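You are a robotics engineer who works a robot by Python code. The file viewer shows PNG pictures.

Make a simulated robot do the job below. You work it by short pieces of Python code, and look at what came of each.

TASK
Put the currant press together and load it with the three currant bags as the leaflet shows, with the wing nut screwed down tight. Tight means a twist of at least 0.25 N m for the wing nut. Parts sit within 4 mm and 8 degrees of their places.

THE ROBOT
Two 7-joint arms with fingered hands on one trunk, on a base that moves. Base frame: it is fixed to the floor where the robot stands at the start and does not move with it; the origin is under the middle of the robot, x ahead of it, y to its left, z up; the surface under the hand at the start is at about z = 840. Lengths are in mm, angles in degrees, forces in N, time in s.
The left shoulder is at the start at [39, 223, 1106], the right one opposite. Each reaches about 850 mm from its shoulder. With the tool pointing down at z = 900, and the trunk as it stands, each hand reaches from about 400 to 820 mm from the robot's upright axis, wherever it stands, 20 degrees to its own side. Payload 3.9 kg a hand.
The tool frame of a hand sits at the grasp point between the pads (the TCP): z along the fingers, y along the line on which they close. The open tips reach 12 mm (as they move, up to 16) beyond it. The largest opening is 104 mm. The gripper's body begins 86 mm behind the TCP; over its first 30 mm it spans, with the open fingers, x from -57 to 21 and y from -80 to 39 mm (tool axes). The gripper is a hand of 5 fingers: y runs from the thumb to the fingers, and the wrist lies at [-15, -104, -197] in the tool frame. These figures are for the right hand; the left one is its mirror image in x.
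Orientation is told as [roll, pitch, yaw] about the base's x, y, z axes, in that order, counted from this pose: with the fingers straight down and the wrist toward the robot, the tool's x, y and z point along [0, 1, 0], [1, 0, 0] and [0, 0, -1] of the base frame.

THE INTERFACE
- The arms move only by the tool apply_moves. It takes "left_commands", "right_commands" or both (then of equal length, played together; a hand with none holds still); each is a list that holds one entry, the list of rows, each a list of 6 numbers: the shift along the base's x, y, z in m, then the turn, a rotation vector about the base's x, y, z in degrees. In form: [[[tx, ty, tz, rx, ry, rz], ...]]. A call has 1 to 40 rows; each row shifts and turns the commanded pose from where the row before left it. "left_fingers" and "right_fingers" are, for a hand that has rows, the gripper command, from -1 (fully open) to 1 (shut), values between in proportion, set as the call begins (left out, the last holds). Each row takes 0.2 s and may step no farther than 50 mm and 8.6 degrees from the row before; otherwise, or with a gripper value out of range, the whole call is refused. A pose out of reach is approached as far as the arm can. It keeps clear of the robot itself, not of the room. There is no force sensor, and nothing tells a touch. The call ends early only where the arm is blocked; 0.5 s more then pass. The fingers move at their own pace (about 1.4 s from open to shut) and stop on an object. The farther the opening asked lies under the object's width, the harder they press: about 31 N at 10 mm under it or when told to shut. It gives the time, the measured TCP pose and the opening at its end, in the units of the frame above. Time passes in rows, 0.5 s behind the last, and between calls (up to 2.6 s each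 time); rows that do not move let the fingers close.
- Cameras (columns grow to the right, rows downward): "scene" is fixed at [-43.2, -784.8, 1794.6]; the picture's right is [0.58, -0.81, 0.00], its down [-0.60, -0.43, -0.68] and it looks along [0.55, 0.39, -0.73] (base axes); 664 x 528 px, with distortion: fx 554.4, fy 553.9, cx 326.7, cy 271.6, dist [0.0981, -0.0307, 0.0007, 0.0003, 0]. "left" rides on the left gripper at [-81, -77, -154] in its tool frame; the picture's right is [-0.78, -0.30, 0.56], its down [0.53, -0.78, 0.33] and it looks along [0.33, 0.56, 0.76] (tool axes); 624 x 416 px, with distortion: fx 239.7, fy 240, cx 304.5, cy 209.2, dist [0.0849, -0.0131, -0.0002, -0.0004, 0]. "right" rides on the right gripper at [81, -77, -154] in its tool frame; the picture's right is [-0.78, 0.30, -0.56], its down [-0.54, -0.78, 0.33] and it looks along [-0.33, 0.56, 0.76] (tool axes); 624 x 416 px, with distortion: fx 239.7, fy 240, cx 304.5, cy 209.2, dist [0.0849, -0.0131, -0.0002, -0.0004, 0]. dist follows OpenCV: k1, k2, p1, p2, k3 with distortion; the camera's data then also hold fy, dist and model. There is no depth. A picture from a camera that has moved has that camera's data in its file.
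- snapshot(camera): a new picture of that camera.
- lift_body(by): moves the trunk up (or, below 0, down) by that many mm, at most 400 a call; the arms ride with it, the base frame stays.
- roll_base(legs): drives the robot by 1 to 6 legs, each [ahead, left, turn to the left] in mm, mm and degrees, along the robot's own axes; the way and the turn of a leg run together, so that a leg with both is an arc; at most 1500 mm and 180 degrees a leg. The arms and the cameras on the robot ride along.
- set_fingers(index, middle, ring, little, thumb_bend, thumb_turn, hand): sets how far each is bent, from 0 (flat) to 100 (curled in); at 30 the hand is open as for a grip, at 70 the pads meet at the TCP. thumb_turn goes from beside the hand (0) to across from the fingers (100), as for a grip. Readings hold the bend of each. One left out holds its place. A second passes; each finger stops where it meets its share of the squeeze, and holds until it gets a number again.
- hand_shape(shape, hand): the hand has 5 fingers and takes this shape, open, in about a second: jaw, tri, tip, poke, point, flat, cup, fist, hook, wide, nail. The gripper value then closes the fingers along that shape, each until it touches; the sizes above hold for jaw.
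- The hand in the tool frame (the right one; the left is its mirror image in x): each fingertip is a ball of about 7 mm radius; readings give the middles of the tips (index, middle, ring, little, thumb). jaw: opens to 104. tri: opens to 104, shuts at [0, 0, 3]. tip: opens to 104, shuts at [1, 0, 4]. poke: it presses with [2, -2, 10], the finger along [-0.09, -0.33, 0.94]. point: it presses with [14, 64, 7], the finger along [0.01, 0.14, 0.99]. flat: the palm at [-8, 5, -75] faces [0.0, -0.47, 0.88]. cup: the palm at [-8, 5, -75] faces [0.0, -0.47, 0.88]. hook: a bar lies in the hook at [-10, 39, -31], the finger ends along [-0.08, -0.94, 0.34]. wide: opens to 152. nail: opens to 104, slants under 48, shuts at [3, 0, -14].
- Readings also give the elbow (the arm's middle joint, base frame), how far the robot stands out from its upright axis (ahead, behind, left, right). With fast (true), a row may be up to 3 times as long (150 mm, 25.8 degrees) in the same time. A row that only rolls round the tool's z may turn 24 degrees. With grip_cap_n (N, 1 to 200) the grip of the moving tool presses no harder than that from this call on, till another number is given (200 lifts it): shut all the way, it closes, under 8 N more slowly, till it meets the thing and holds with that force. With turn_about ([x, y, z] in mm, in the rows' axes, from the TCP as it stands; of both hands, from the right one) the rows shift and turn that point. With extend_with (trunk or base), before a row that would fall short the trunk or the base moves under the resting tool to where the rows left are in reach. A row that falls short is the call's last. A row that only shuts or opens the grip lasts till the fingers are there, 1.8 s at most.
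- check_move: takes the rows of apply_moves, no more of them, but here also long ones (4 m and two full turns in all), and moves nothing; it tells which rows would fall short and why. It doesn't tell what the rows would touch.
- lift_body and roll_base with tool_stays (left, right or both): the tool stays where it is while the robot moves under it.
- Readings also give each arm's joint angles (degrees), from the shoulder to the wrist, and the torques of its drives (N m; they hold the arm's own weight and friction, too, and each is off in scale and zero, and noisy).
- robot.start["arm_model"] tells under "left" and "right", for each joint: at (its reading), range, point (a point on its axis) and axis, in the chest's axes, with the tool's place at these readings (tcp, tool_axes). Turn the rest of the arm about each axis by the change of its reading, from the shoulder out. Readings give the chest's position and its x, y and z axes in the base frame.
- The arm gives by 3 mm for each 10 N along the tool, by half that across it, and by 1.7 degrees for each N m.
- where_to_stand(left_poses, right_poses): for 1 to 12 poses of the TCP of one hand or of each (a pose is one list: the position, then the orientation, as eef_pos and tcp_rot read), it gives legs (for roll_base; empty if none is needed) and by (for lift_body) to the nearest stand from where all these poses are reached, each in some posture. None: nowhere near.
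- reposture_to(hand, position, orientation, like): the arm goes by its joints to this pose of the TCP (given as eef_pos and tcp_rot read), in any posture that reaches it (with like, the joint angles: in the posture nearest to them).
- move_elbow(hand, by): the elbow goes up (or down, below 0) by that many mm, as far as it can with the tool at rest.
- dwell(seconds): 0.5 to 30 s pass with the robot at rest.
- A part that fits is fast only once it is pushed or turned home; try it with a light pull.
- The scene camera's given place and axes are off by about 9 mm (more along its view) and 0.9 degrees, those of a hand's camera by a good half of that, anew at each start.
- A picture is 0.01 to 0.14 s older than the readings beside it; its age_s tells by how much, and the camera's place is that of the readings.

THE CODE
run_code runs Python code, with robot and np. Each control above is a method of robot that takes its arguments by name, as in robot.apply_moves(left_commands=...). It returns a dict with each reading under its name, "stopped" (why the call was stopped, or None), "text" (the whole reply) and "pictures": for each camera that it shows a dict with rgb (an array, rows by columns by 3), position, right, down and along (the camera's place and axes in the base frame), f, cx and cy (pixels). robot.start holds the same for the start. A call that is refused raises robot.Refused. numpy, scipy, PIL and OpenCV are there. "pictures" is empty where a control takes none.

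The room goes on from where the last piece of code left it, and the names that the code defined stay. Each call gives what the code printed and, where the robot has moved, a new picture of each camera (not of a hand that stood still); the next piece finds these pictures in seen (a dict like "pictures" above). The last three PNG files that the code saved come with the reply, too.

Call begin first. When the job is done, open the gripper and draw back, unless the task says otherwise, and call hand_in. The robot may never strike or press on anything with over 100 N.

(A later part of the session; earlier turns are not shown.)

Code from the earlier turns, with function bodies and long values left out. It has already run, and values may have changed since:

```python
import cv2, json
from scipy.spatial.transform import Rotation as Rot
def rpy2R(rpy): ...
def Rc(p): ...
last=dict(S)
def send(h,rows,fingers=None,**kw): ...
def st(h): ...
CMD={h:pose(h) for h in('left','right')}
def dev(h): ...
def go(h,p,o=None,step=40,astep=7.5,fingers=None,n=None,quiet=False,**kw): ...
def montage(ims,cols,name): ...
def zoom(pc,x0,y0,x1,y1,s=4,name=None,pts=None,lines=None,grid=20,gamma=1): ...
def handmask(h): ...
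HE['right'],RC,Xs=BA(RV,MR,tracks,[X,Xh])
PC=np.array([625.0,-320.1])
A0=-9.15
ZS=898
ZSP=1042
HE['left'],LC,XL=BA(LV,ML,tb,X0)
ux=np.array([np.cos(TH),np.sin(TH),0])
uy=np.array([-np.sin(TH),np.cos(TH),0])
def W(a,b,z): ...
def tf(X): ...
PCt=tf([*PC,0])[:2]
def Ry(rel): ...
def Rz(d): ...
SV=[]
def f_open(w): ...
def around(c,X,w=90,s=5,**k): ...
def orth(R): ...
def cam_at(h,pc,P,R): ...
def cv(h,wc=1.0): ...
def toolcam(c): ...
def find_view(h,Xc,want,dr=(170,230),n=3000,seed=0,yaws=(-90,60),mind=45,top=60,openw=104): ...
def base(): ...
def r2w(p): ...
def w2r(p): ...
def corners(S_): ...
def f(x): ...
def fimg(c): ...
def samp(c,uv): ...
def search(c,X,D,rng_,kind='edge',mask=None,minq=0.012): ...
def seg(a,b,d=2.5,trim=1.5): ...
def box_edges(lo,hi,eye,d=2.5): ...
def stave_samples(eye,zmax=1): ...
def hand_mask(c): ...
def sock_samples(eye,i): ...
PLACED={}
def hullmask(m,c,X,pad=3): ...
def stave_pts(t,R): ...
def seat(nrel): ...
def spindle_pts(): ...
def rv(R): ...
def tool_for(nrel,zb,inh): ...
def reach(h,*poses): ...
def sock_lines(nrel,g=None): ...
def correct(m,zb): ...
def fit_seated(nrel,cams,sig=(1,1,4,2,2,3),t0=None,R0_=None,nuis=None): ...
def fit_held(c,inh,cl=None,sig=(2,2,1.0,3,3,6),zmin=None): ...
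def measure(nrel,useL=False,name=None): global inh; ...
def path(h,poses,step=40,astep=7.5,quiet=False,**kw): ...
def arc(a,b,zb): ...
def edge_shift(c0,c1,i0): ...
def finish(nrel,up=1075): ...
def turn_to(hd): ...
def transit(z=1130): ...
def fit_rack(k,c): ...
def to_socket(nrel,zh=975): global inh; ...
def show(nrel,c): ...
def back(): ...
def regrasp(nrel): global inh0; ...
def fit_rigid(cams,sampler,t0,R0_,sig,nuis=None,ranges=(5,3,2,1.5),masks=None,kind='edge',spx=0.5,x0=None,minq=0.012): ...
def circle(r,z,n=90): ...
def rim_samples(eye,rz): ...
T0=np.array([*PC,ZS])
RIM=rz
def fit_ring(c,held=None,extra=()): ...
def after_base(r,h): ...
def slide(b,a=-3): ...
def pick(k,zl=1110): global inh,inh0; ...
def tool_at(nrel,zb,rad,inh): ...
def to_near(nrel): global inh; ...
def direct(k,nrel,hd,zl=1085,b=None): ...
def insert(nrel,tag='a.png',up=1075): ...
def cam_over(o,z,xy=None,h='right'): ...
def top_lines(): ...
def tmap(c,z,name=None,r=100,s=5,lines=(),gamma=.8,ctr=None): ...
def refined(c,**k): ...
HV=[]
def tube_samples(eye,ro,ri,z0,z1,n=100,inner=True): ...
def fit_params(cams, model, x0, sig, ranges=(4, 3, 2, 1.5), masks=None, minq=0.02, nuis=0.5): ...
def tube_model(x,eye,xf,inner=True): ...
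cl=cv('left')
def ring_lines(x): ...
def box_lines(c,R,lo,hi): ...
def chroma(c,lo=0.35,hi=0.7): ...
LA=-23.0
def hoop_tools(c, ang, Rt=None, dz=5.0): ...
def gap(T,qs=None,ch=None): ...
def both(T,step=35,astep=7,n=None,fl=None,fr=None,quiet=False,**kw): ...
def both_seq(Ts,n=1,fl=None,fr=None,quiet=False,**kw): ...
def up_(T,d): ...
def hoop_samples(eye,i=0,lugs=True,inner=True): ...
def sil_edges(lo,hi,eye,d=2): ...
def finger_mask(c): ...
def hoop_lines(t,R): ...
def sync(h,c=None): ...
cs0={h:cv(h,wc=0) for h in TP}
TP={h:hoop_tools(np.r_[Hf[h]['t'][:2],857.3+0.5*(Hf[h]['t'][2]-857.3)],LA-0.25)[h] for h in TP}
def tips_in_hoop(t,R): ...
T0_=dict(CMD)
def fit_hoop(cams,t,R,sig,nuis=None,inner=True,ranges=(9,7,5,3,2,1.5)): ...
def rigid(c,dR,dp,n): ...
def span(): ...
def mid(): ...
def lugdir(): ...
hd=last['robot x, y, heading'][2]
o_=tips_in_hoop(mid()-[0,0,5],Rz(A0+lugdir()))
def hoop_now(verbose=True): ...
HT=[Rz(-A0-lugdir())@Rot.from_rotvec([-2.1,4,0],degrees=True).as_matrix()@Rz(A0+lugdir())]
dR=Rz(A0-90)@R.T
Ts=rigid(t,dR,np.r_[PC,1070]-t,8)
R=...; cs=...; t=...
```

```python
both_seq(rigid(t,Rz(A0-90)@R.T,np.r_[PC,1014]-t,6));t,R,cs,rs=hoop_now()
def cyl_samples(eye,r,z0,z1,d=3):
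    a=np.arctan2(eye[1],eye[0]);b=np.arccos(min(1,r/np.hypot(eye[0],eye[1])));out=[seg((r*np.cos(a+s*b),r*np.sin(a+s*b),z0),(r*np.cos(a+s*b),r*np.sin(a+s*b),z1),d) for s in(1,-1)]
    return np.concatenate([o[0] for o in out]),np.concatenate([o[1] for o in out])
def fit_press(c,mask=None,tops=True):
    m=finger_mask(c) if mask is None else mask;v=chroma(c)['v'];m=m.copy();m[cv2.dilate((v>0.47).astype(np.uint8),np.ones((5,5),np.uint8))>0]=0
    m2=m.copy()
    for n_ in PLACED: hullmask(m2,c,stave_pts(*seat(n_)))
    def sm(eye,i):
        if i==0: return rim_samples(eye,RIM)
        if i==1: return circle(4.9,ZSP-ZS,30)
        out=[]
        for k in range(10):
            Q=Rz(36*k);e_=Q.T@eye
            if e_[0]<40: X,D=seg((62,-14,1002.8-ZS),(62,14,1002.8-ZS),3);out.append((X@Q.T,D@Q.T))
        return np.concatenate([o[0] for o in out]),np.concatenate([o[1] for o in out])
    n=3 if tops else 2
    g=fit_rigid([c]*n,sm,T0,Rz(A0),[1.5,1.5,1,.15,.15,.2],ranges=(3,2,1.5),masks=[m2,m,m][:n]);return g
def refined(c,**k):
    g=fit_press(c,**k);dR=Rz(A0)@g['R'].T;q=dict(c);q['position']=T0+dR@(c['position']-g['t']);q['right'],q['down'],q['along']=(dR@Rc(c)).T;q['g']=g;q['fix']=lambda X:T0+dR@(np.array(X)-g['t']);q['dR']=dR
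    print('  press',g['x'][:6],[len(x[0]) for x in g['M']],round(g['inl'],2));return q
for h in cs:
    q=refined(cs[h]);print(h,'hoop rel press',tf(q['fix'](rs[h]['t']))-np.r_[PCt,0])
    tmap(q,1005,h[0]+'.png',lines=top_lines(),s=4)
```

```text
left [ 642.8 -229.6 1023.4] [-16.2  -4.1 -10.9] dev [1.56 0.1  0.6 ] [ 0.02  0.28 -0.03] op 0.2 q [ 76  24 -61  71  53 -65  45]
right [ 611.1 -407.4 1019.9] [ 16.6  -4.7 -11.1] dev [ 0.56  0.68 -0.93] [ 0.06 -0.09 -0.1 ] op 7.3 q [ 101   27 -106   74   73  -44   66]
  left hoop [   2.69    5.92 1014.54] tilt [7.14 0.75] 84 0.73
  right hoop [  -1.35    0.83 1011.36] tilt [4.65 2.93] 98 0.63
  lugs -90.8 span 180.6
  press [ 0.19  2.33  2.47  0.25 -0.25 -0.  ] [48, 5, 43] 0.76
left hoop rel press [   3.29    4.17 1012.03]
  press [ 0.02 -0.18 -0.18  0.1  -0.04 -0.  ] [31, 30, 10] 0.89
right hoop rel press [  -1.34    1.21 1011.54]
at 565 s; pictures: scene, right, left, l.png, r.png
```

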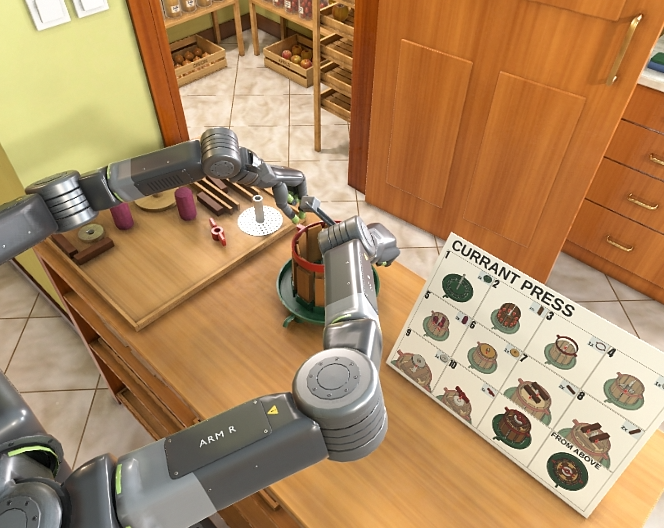

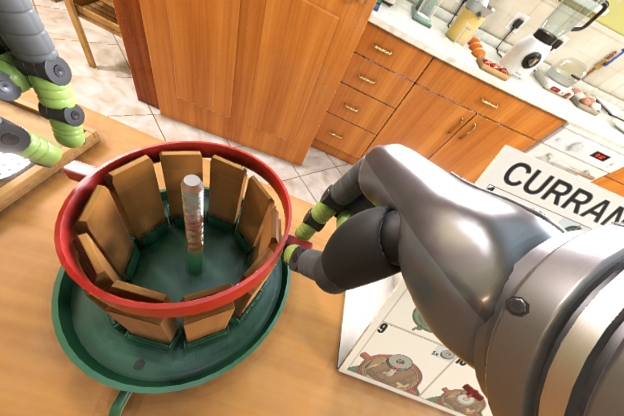

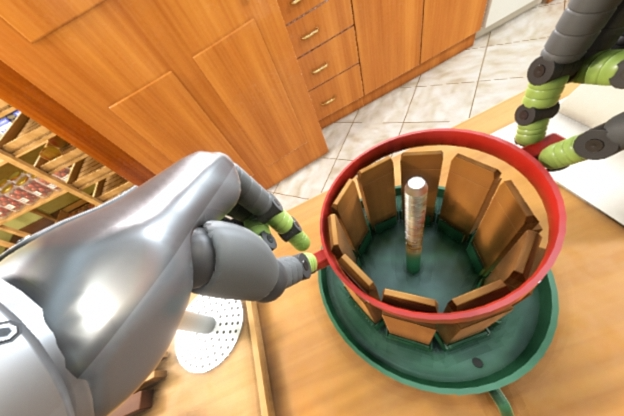

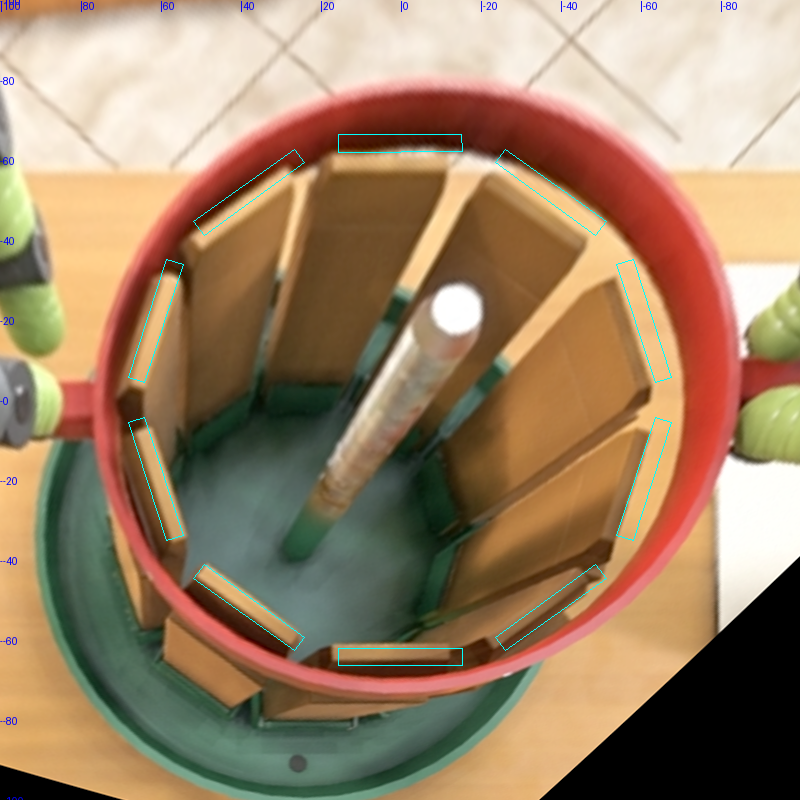

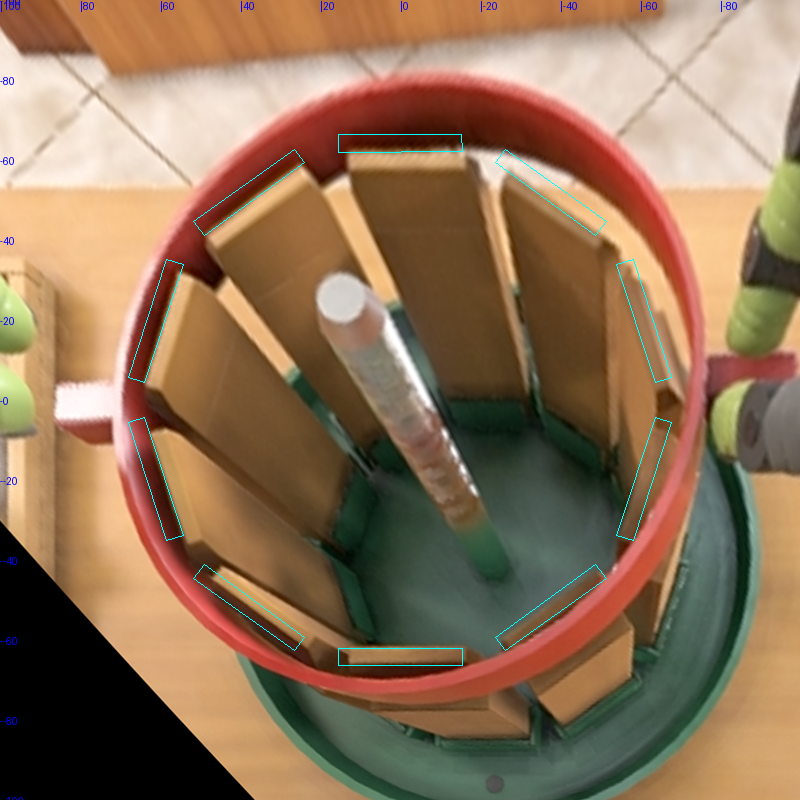

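```python
qs={h:refined(cv(h,wc=0)) for h in cs}
best=None
for tilt in(5,8,11):
    Rg=Rot.from_rotvec(-ux*tilt,degrees=True).as_matrix()@Rz(A0-90);tg=np.r_[PC,1015-88*np.sin(np.radians(tilt))]
    r=fit_rigid([chroma(qs[h],.25,.55) for h in qs],lambda e_,i:hoop_samples(e_),tg,Rg,(3,3,4,4,4,1),nuis=[1,1],masks=[finger_mask(qs[h]) for h in qs],minq=.04,ranges=(9,7,5,3,2,1.5))
    print(tf(r['t'])-np.r_[PCt,0],tf(r['R'][:,2])[:2]*57.3,r['n'],r['inl'])
    if best is None or r['n']*r['inl']>best['n']*best['inl']: best=r
r=best
for h in qs: around(qs[h],np.r_[PC,990],w=150,s=4,name=h+'.png',gamma=.75,lines=hoop_lines(r['t'],r['R'])[:2])
print(last['right_fingertips'],last['left_fingertips'],last['right_joint torques'])
```

```text
press [ 0.21  2.35  2.39  0.24 -0.2  -0.02] [48, 5, 42] 0.75
  press [ 0.02 -0.18 -0.17  0.1  -0.04 -0.  ] [32, 30, 10] 0.89
[  3.12  -0.14 999.4 ] [1.17 8.27] 336 0.7946428571428571
[  3.13  -0.14 999.27] [1.19 8.27] 335 0.7910447761194029
[  3.05  -0.15 999.36] [1.35 8.35] 326 0.7423312883435583
[[2.1, 9.3, 4.3], [-8.9, -2.2, -59.5], [-25.0, -3.6, -66.3], [-37.7, -5.8, -70.0], [3.5, -13.3, 3.2]] [[-1.2, 8.3, 4.9], [9.2, -4.2, -47.1], [25.1, -6.9, -56.1], [36.0, -8.5, -62.4], [0.3, -8.4, 2.9]] [13.26, -0.46, 10.36, -2.42, -0.54, 1.15, 0.1]
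at 565 s; pictures: left.png, right.png
```

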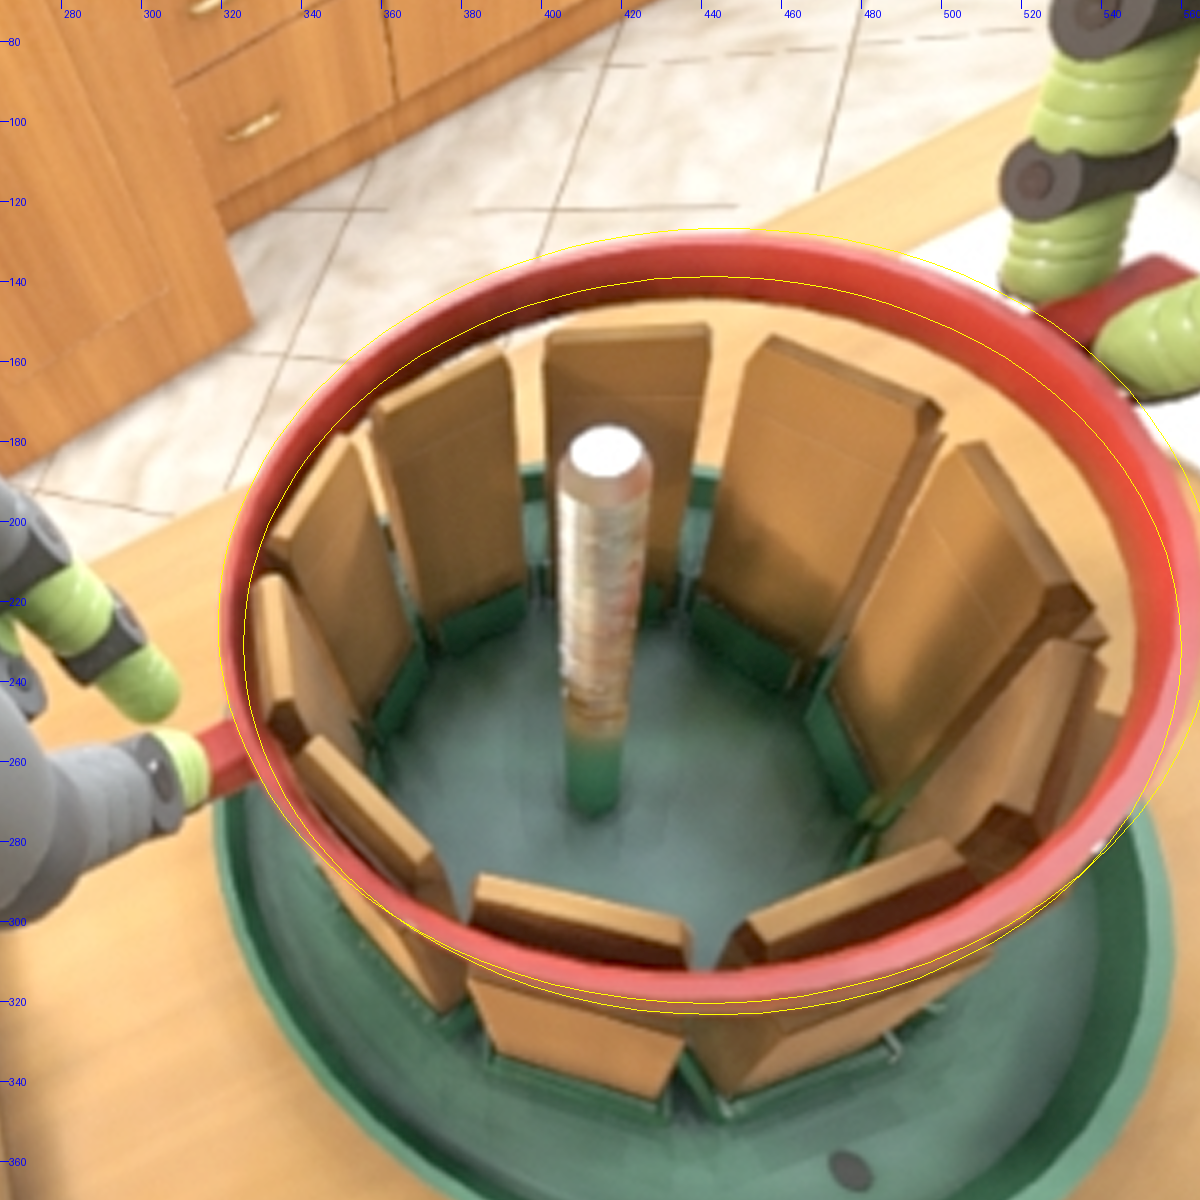

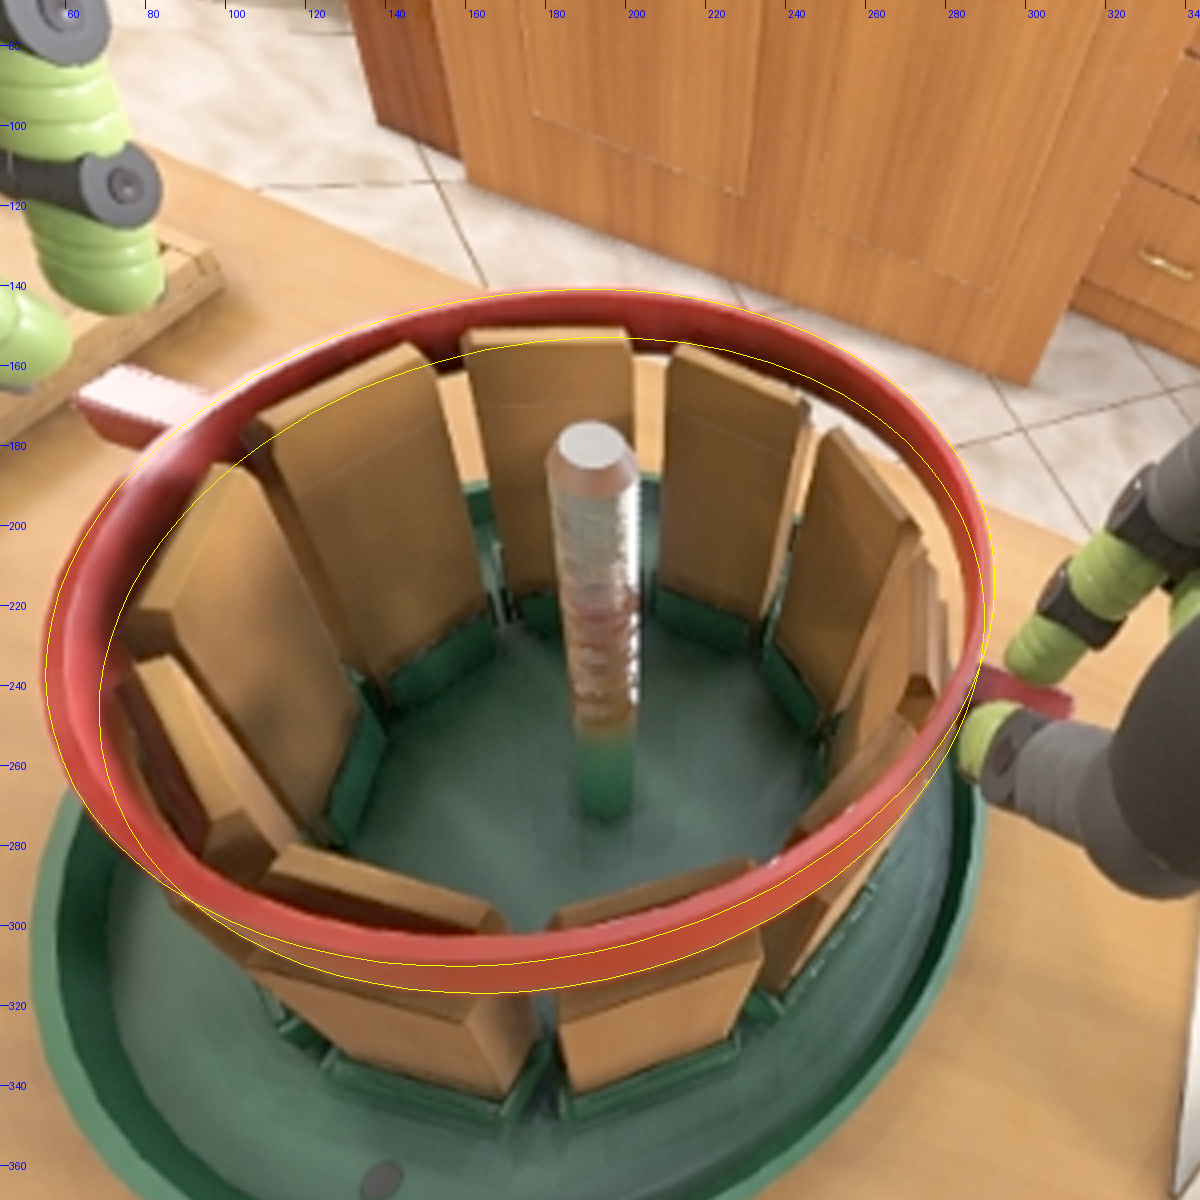

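```python
def hoop_fit2(tg,Rg):
    qs={h:refined(cv(h,wc=0)) for h in('left','right')}
    r=fit_rigid([chroma(qs[h],.25,.55) for h in qs],lambda e_,i:hoop_samples(e_,inner=False),tg,Rg,(3,3,4,4,4,1.5),nuis=[1.5,.5],masks=[finger_mask(qs[h]) for h in qs],minq=.04,ranges=(9,7,5,3,2,1.5))
    print('hoop',tf(r['t'])-np.r_[PCt,0],'tilt',tf(r['R'][:,2])[:2]*57.3,'lug',round(np.degrees(np.arctan2(r['R'][1,0],r['R'][0,0]))-A0,1),r['n'],round(r['inl'],2))
    montage([around(qs[h],np.r_[PC,990],w=140,s=2.8,gamma=.75,lines=hoop_lines(r['t'],r['R'])[:2]) for h in qs],2,'a.png');return r,qs
go('right',CMD['right'][0]-[0,0,12]-0.5*uy,step=3);print(last['right_joint torques'])
r,qs=hoop_fit2(np.r_[PC,994],Rot.from_rotvec(-ux*4.5,degrees=True).as_matrix()@Rz(A0-90))
```

```text
right [ 610.3 -408.1 1007.1] [ 16.6  -4.7 -11.1] dev [-0.16  0.47 -1.73] [ 0.06 -0.09 -0.1 ] op 7.2 q [ 100   27 -106   74   71  -43   67]
[13.64, -0.28, 10.07, -1.86, -0.46, 0.88, 0.04]
  press [0.3  2.42 0.27 0.14 0.16 0.  ] [49, 21, 25] 0.87
  press [ 0.03 -0.05 -0.05  0.05 -0.05  0.01] [26, 30, 8] 1.0
hoop [  1.64  -0.76 993.22] tilt [-0.89  3.64] lug -93.2 240 0.87
at 567 s; pictures: scene, right, a.png
```

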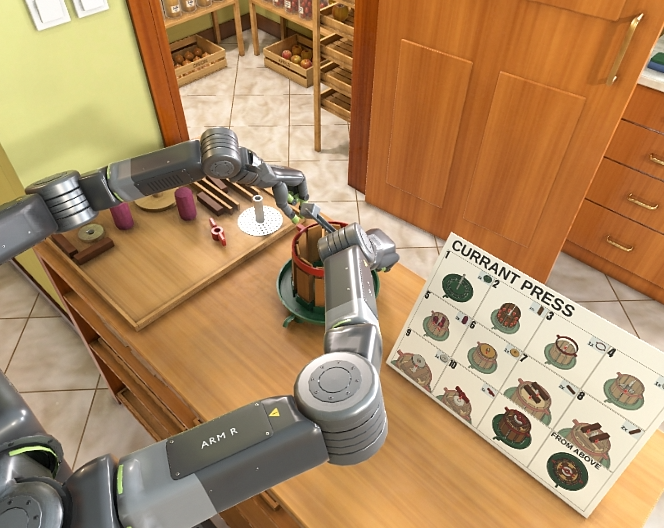

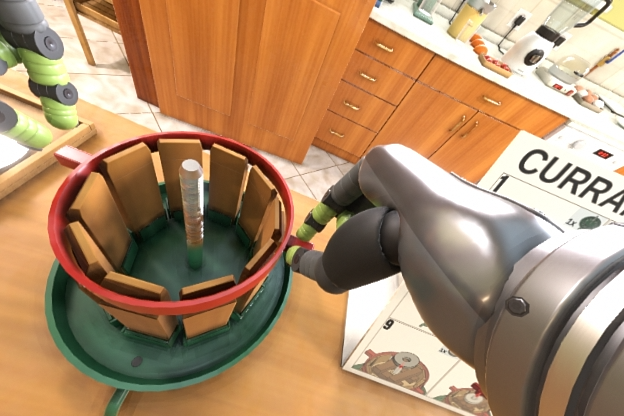

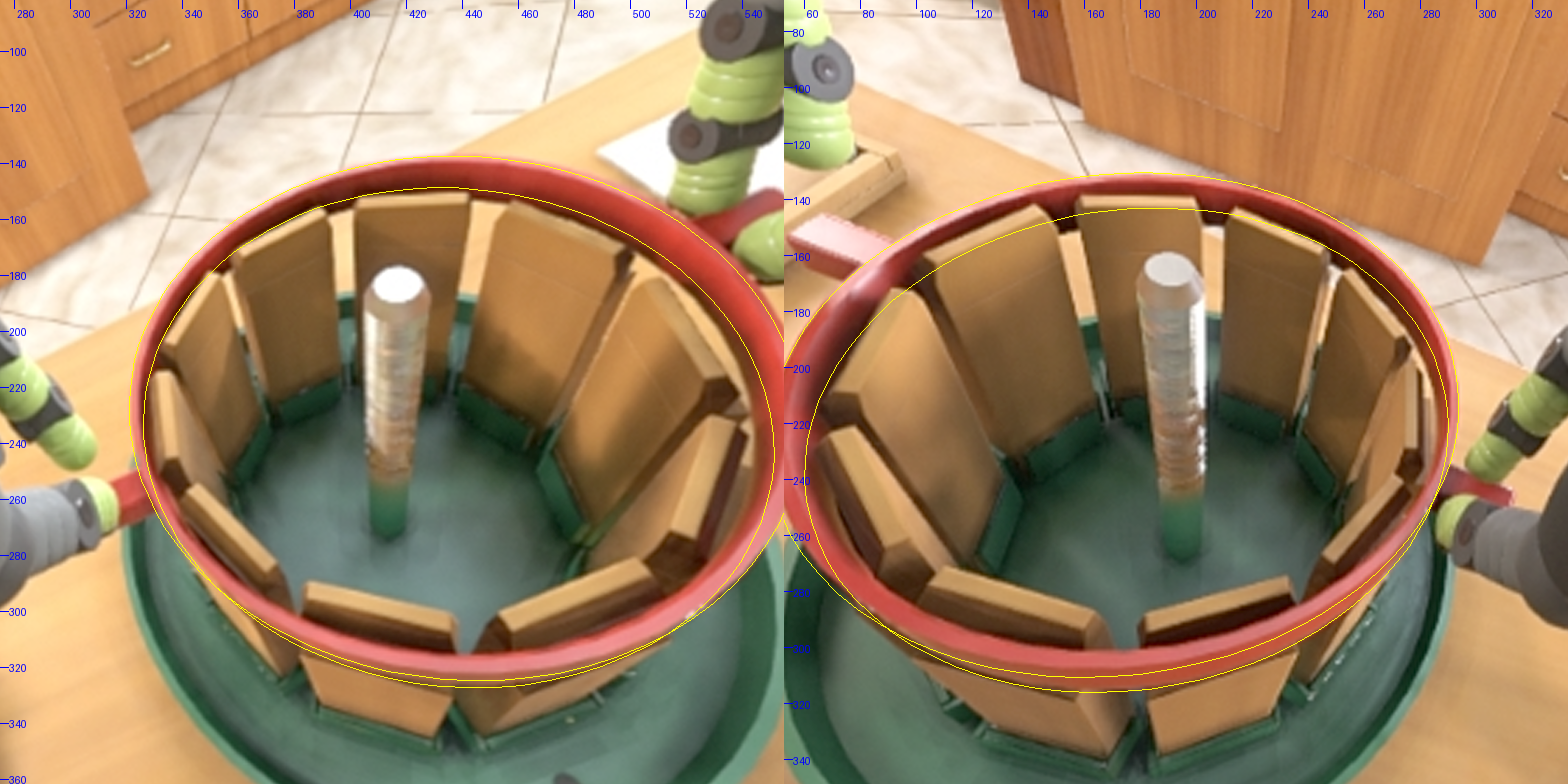

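```python
go('right',CMD['right'][0]-[0,0,10.5]+2*ux,step=2.5);print(last['right_joint torques'])
send('right',[[0]*6],f_open(30));both(up_(CMD,45),step=15,fl=f_open(30))
r,qs=hoop_fit2(np.r_[PC,988],Rz(A0-91))
```

```text
right [ 611.4 -408.1  998. ] [ 16.6  -4.7 -11.2] dev [-1.04  0.79 -0.33] [ 0.06 -0.09 -0.2 ] op 7.0 q [  98   27 -106   74   70  -42   68]
[12.84, -0.36, 9.78, -1.22, -0.41, 0.86, 0.05]
left [ 640.6 -230.3 1068.1] [-16.2  -4.2 -10.8] dev [-0.64 -0.6   0.3 ] [-0.    0.18  0.07] op 26.8 q [ 81  23 -60  70  56 -69  44]
right [ 611.4 -409.7 1042. ] [ 16.6  -4.8 -11.1] dev [-1.04 -0.81 -1.33] [ 0.04 -0.19 -0.1 ] op 32.8 q [ 104   27 -105   74   76  -46   64]
  press [0.31 0.38 1.32 0.11 0.34 0.  ] [41, 29, 61] 0.92
  press [ 0.53 -0.42 -1.66 -0.01  0.36  0.03] [28, 29, 43] 0.87
hoop [  1.67  -2.5  989.37] tilt [ 6.6  -1.17] lug -91.7 191 0.66
at 572 s; pictures: scene, right, left, a.png
```

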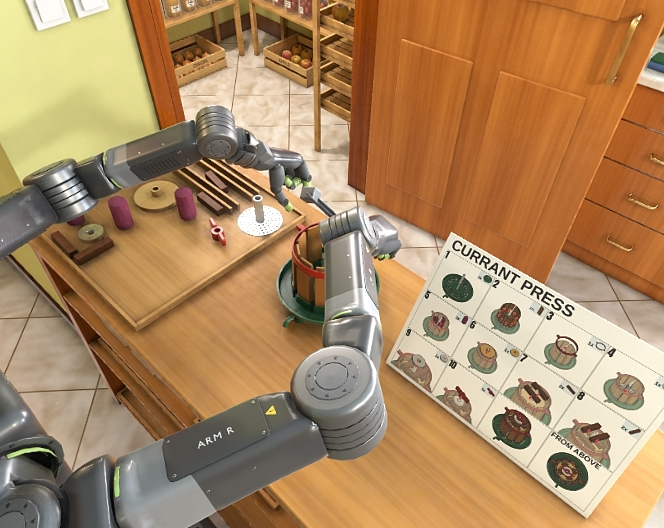

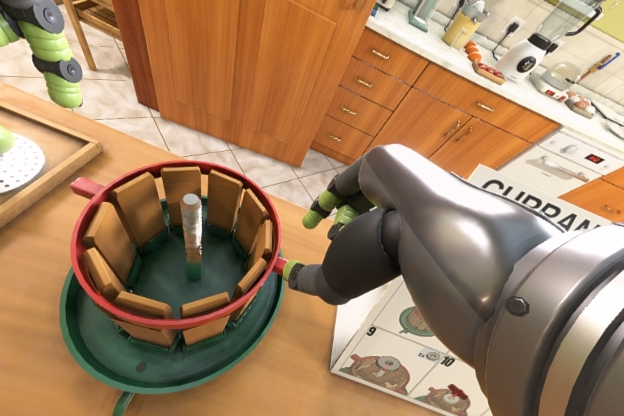

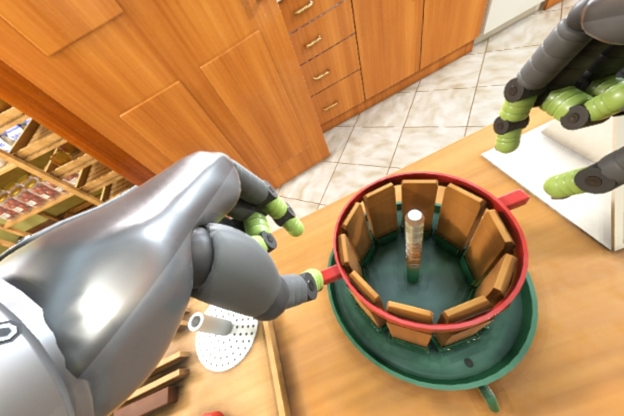

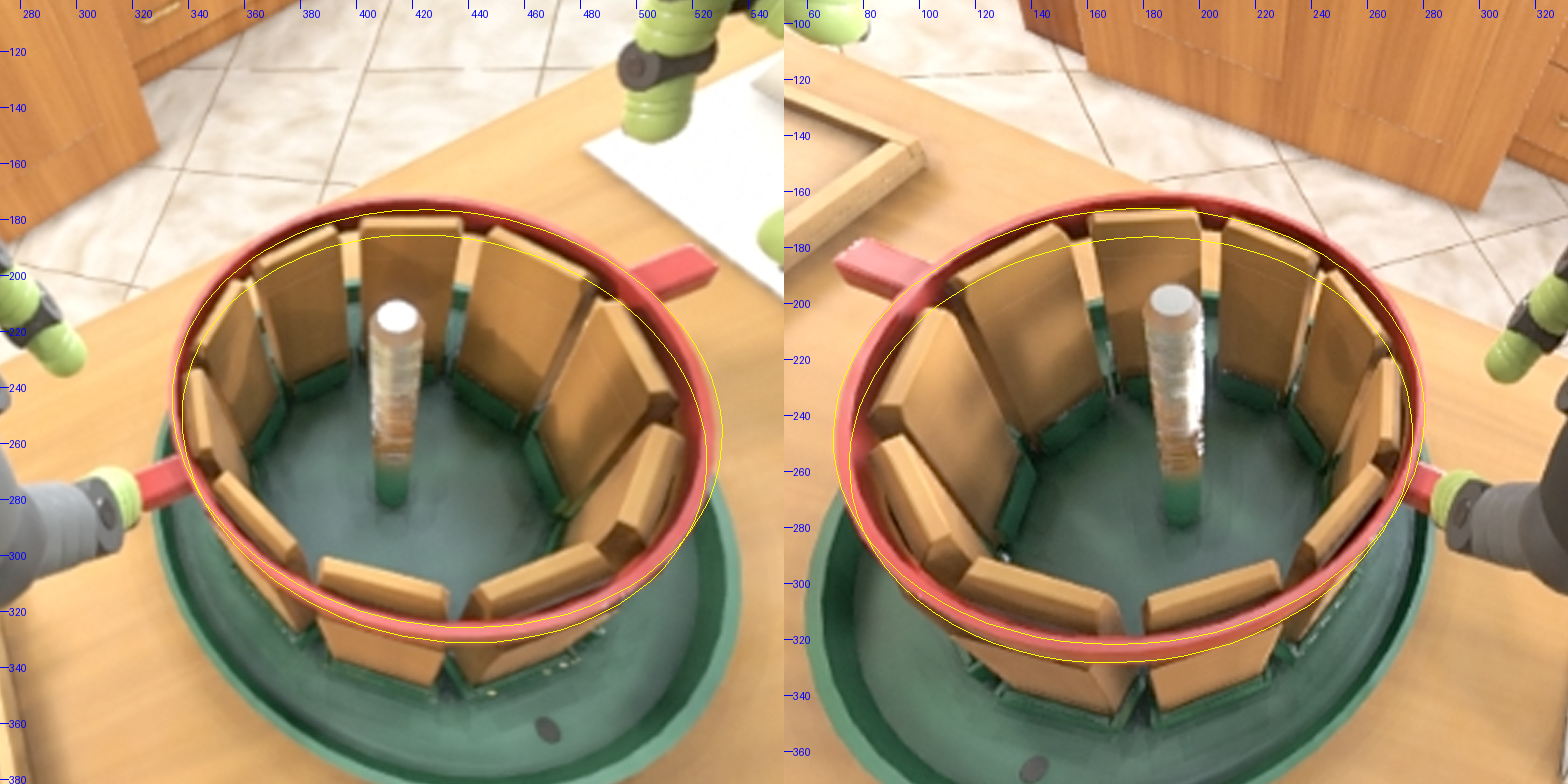

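```python
for z in(987,989):
    r=fit_rigid([chroma(qs[h],.25,.55) for h in qs],lambda e_,i:hoop_samples(e_,inner=False),np.r_[PC,z],Rz(A0-90),(2,2,3,2,2,2),nuis=[1.,.5],masks=[finger_mask(qs[h]) for h in qs],minq=.04,ranges=(3,2,1.5))
    print('hoop',tf(r['t'])-np.r_[PCt,0],'tilt',tf(r['R'][:,2])[:2]*57.3,'lug',round(np.degrees(np.arctan2(r['R'][1,0],r['R'][0,0]))-A0,1),r['n'],round(r['inl'],2))
montage([around(qs[h],np.r_[PC,990],w=140,s=2.8,gamma=.75,lines=hoop_lines(r['t'],r['R'])) for h in qs],2,'a.png')
zoom(seen['scene'],270,200,390,340,7,'b.png');
```

```text
hoop [  1.5   -2.08 989.16] tilt [ 6.11 -1.45] lug -91.6 186 0.73
hoop [  1.78  -1.43 990.83] tilt [-1.09 -0.07] lug -91.6 274 0.83
at 572 s; pictures: a.png, b.png
```

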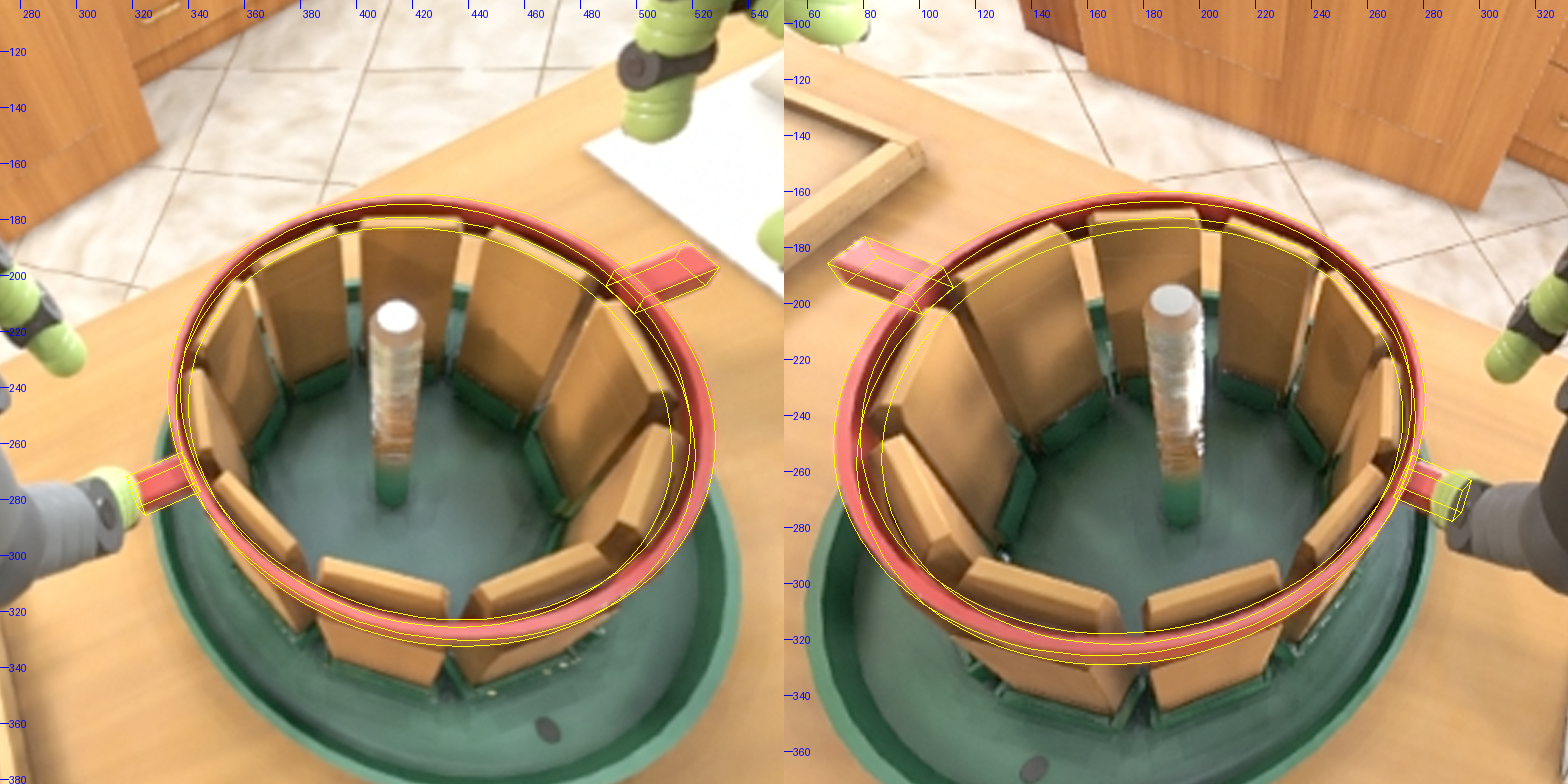

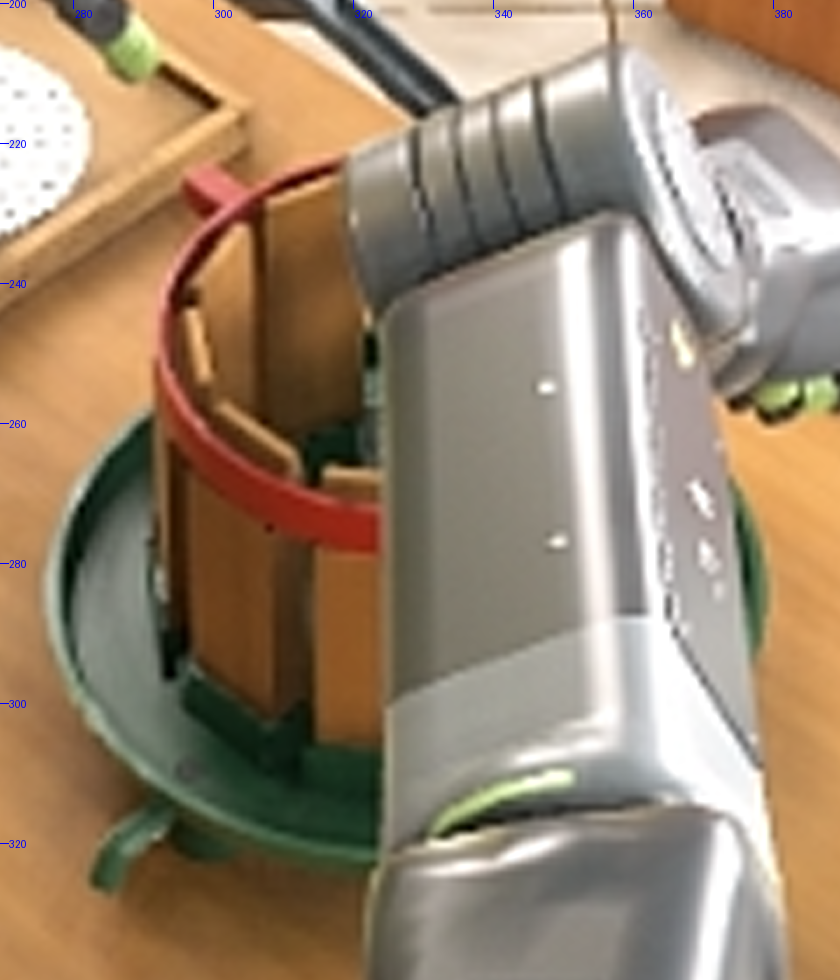

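```python
go('left',W(560,20,1110),rpy2R((-25,0,A0+5)))
cl2=cv('left');go('right',np.r_[CMD['right'][0][:2],1110],Ry(0));go('right',W(600,-200,1110),Ry(15))
SX=np.array([725.3,-39.3]);
montage([around(c,np.r_[SX,885],w=w_,s=260/w_,gamma=1.2) for c,w_ in((RC[5],60),(RC[6],60),(cl2,60),(HV[2],50),(LC[4],60),(SV[1],70))],3,'a.png')
```

```text
left [ 555.2  -67.5 1110.1] [-25.    0.   -4.4] dev [-0.85  1.81  0.1 ] [ 0.   -0.   -0.25] op 26.9 q [ 74  52 -48  97  72 -76  50]
right [ 613.9 -407.8 1109.6] [ 0.1 -0.2 -8.9] dev [ 1.46  1.09 -0.4 ] [ 0.07 -0.21  0.25] op 32.8 q [ 110   16 -104   59   84  -64   47]
right [ 560.1 -293.6 1107.5] [0.  0.2 6. ] dev [-0.46 -0.73 -2.5 ] [-0.02  0.2   0.15] op 32.8 q [ 112   13 -103   73   85  -62   50]
at 576 s; pictures: scene, right, left, a.png
```

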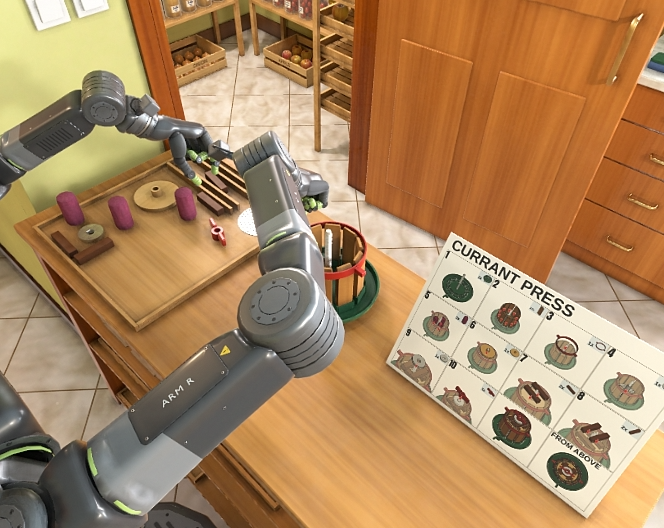

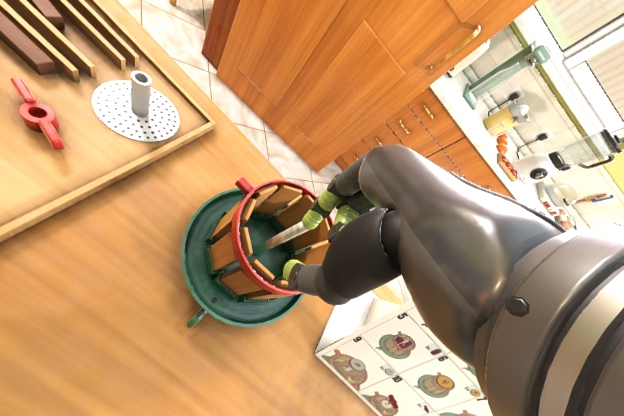

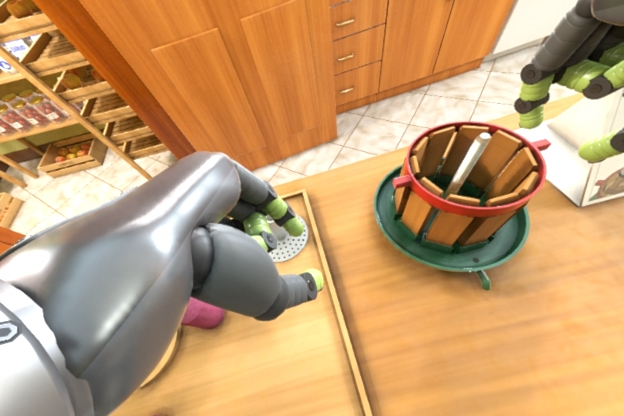

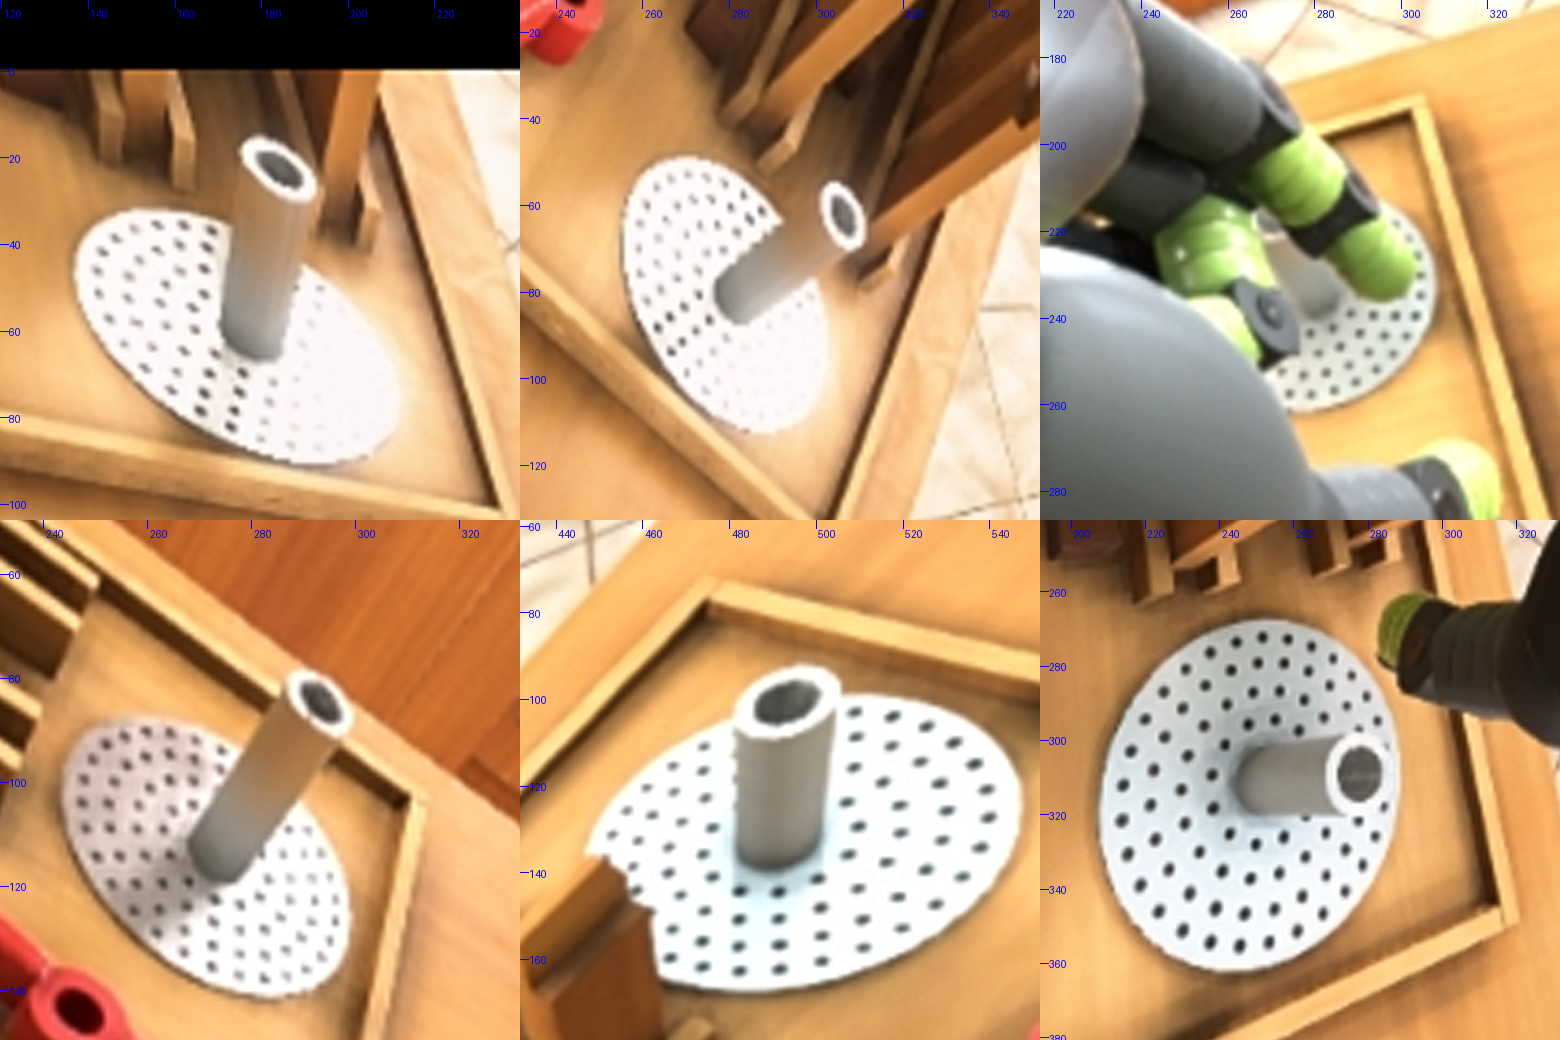

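```python
def circles_model(spec):
    # spec: list of (index of radius, index of z, n)
    def model(x,eye,xf):
        out=[circle(x[a],x[b],n) for a,b,n in spec];return np.concatenate([o[0] for o in out])+[x[0],x[1],0],np.concatenate([o[1] for o in out])
    return model
def mk(c): return finger_mask(c) if 'h' in c and False else handmask(c.get('h','right'))
for i,c in enumerate(LC): c['h']='left'
for c in RC: c['h']='right'
cams=[RC[4],RC[5],RC[6],HV[2],LC[1],LC[4],LC[5],LC[6],LC[7],SV[1],cv('right')]
xs=fit_params(cams,circles_model([(2,3,80),(4,6,30),(5,6,20)]),[725.3,-39.3,54,853,11.5,7.5,922],[2,2,3,4,2,2,4],masks=[mk(c) for c in cams],ranges=(3,2,1.5),nuis=.7)
cams=[LC[1],LC[2],LC[3],LC[4],LC[5],LC[8],cl,cs0['left'],cs0['right']]
def plate_model(x,eye,xf):
    X,D=tube_model([x[0],x[1],x[2],1,850,x[3]],eye,[xf[0],xf[1],xf[2],1,850,xf[3]],inner=False);Y,E_=circles_model([(4,6,24),(5,6,20)])(x,eye,xf);return np.r_[X,Y],np.r_[D,E_]
xp=fit_params(cams,plate_model,[639.5,236.2,57,859,11.5,7.5,880],[2,2,3,4,2,2,4],masks=[mk(c) for c in cams],ranges=(3,2,1.5),nuis=.7)
def cl_(x,r,z): X=circle(r,z,40)[0];return np.r_[X,X[:1]]+[x[0],x[1],0]
montage([around(c,np.r_[xs[:2],880],w=60,s=4,lines=[cl_(xs,xs[2],xs[3]),cl_(xs,xs[4],xs[6]),cl_(xs,xs[5],xs[6]),cl_(xs,xs[4],xs[3])]) for c in(RC[5],LC[4],SV[1])]+[around(c,np.r_[xp[:2],860],w=60,s=4,lines=[cl_(xp,xp[2],xp[3]),cl_(xp,xp[2],850),cl_(xp,xp[4],xp[6]),cl_(xp,xp[5],xp[6]),cl_(xp,xp[4],xp[3])]) for c in(LC[4],cs0['left'],cs0['right'])],3,'a.png')
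```

```text
fit [725.98 -39.34  56.34 851.2   11.89   6.91 923.09] sd [0.29 0.23 0.06 0.4  0.05 0.06 0.35] 1268 0.98
fit [639.55 236.21  58.03 861.52  11.85   6.92 880.36] sd [0.26 0.25 0.07 0.21 0.07 0.06 0.18] 1131 0.95
at 576 s; pictures: a.png
```

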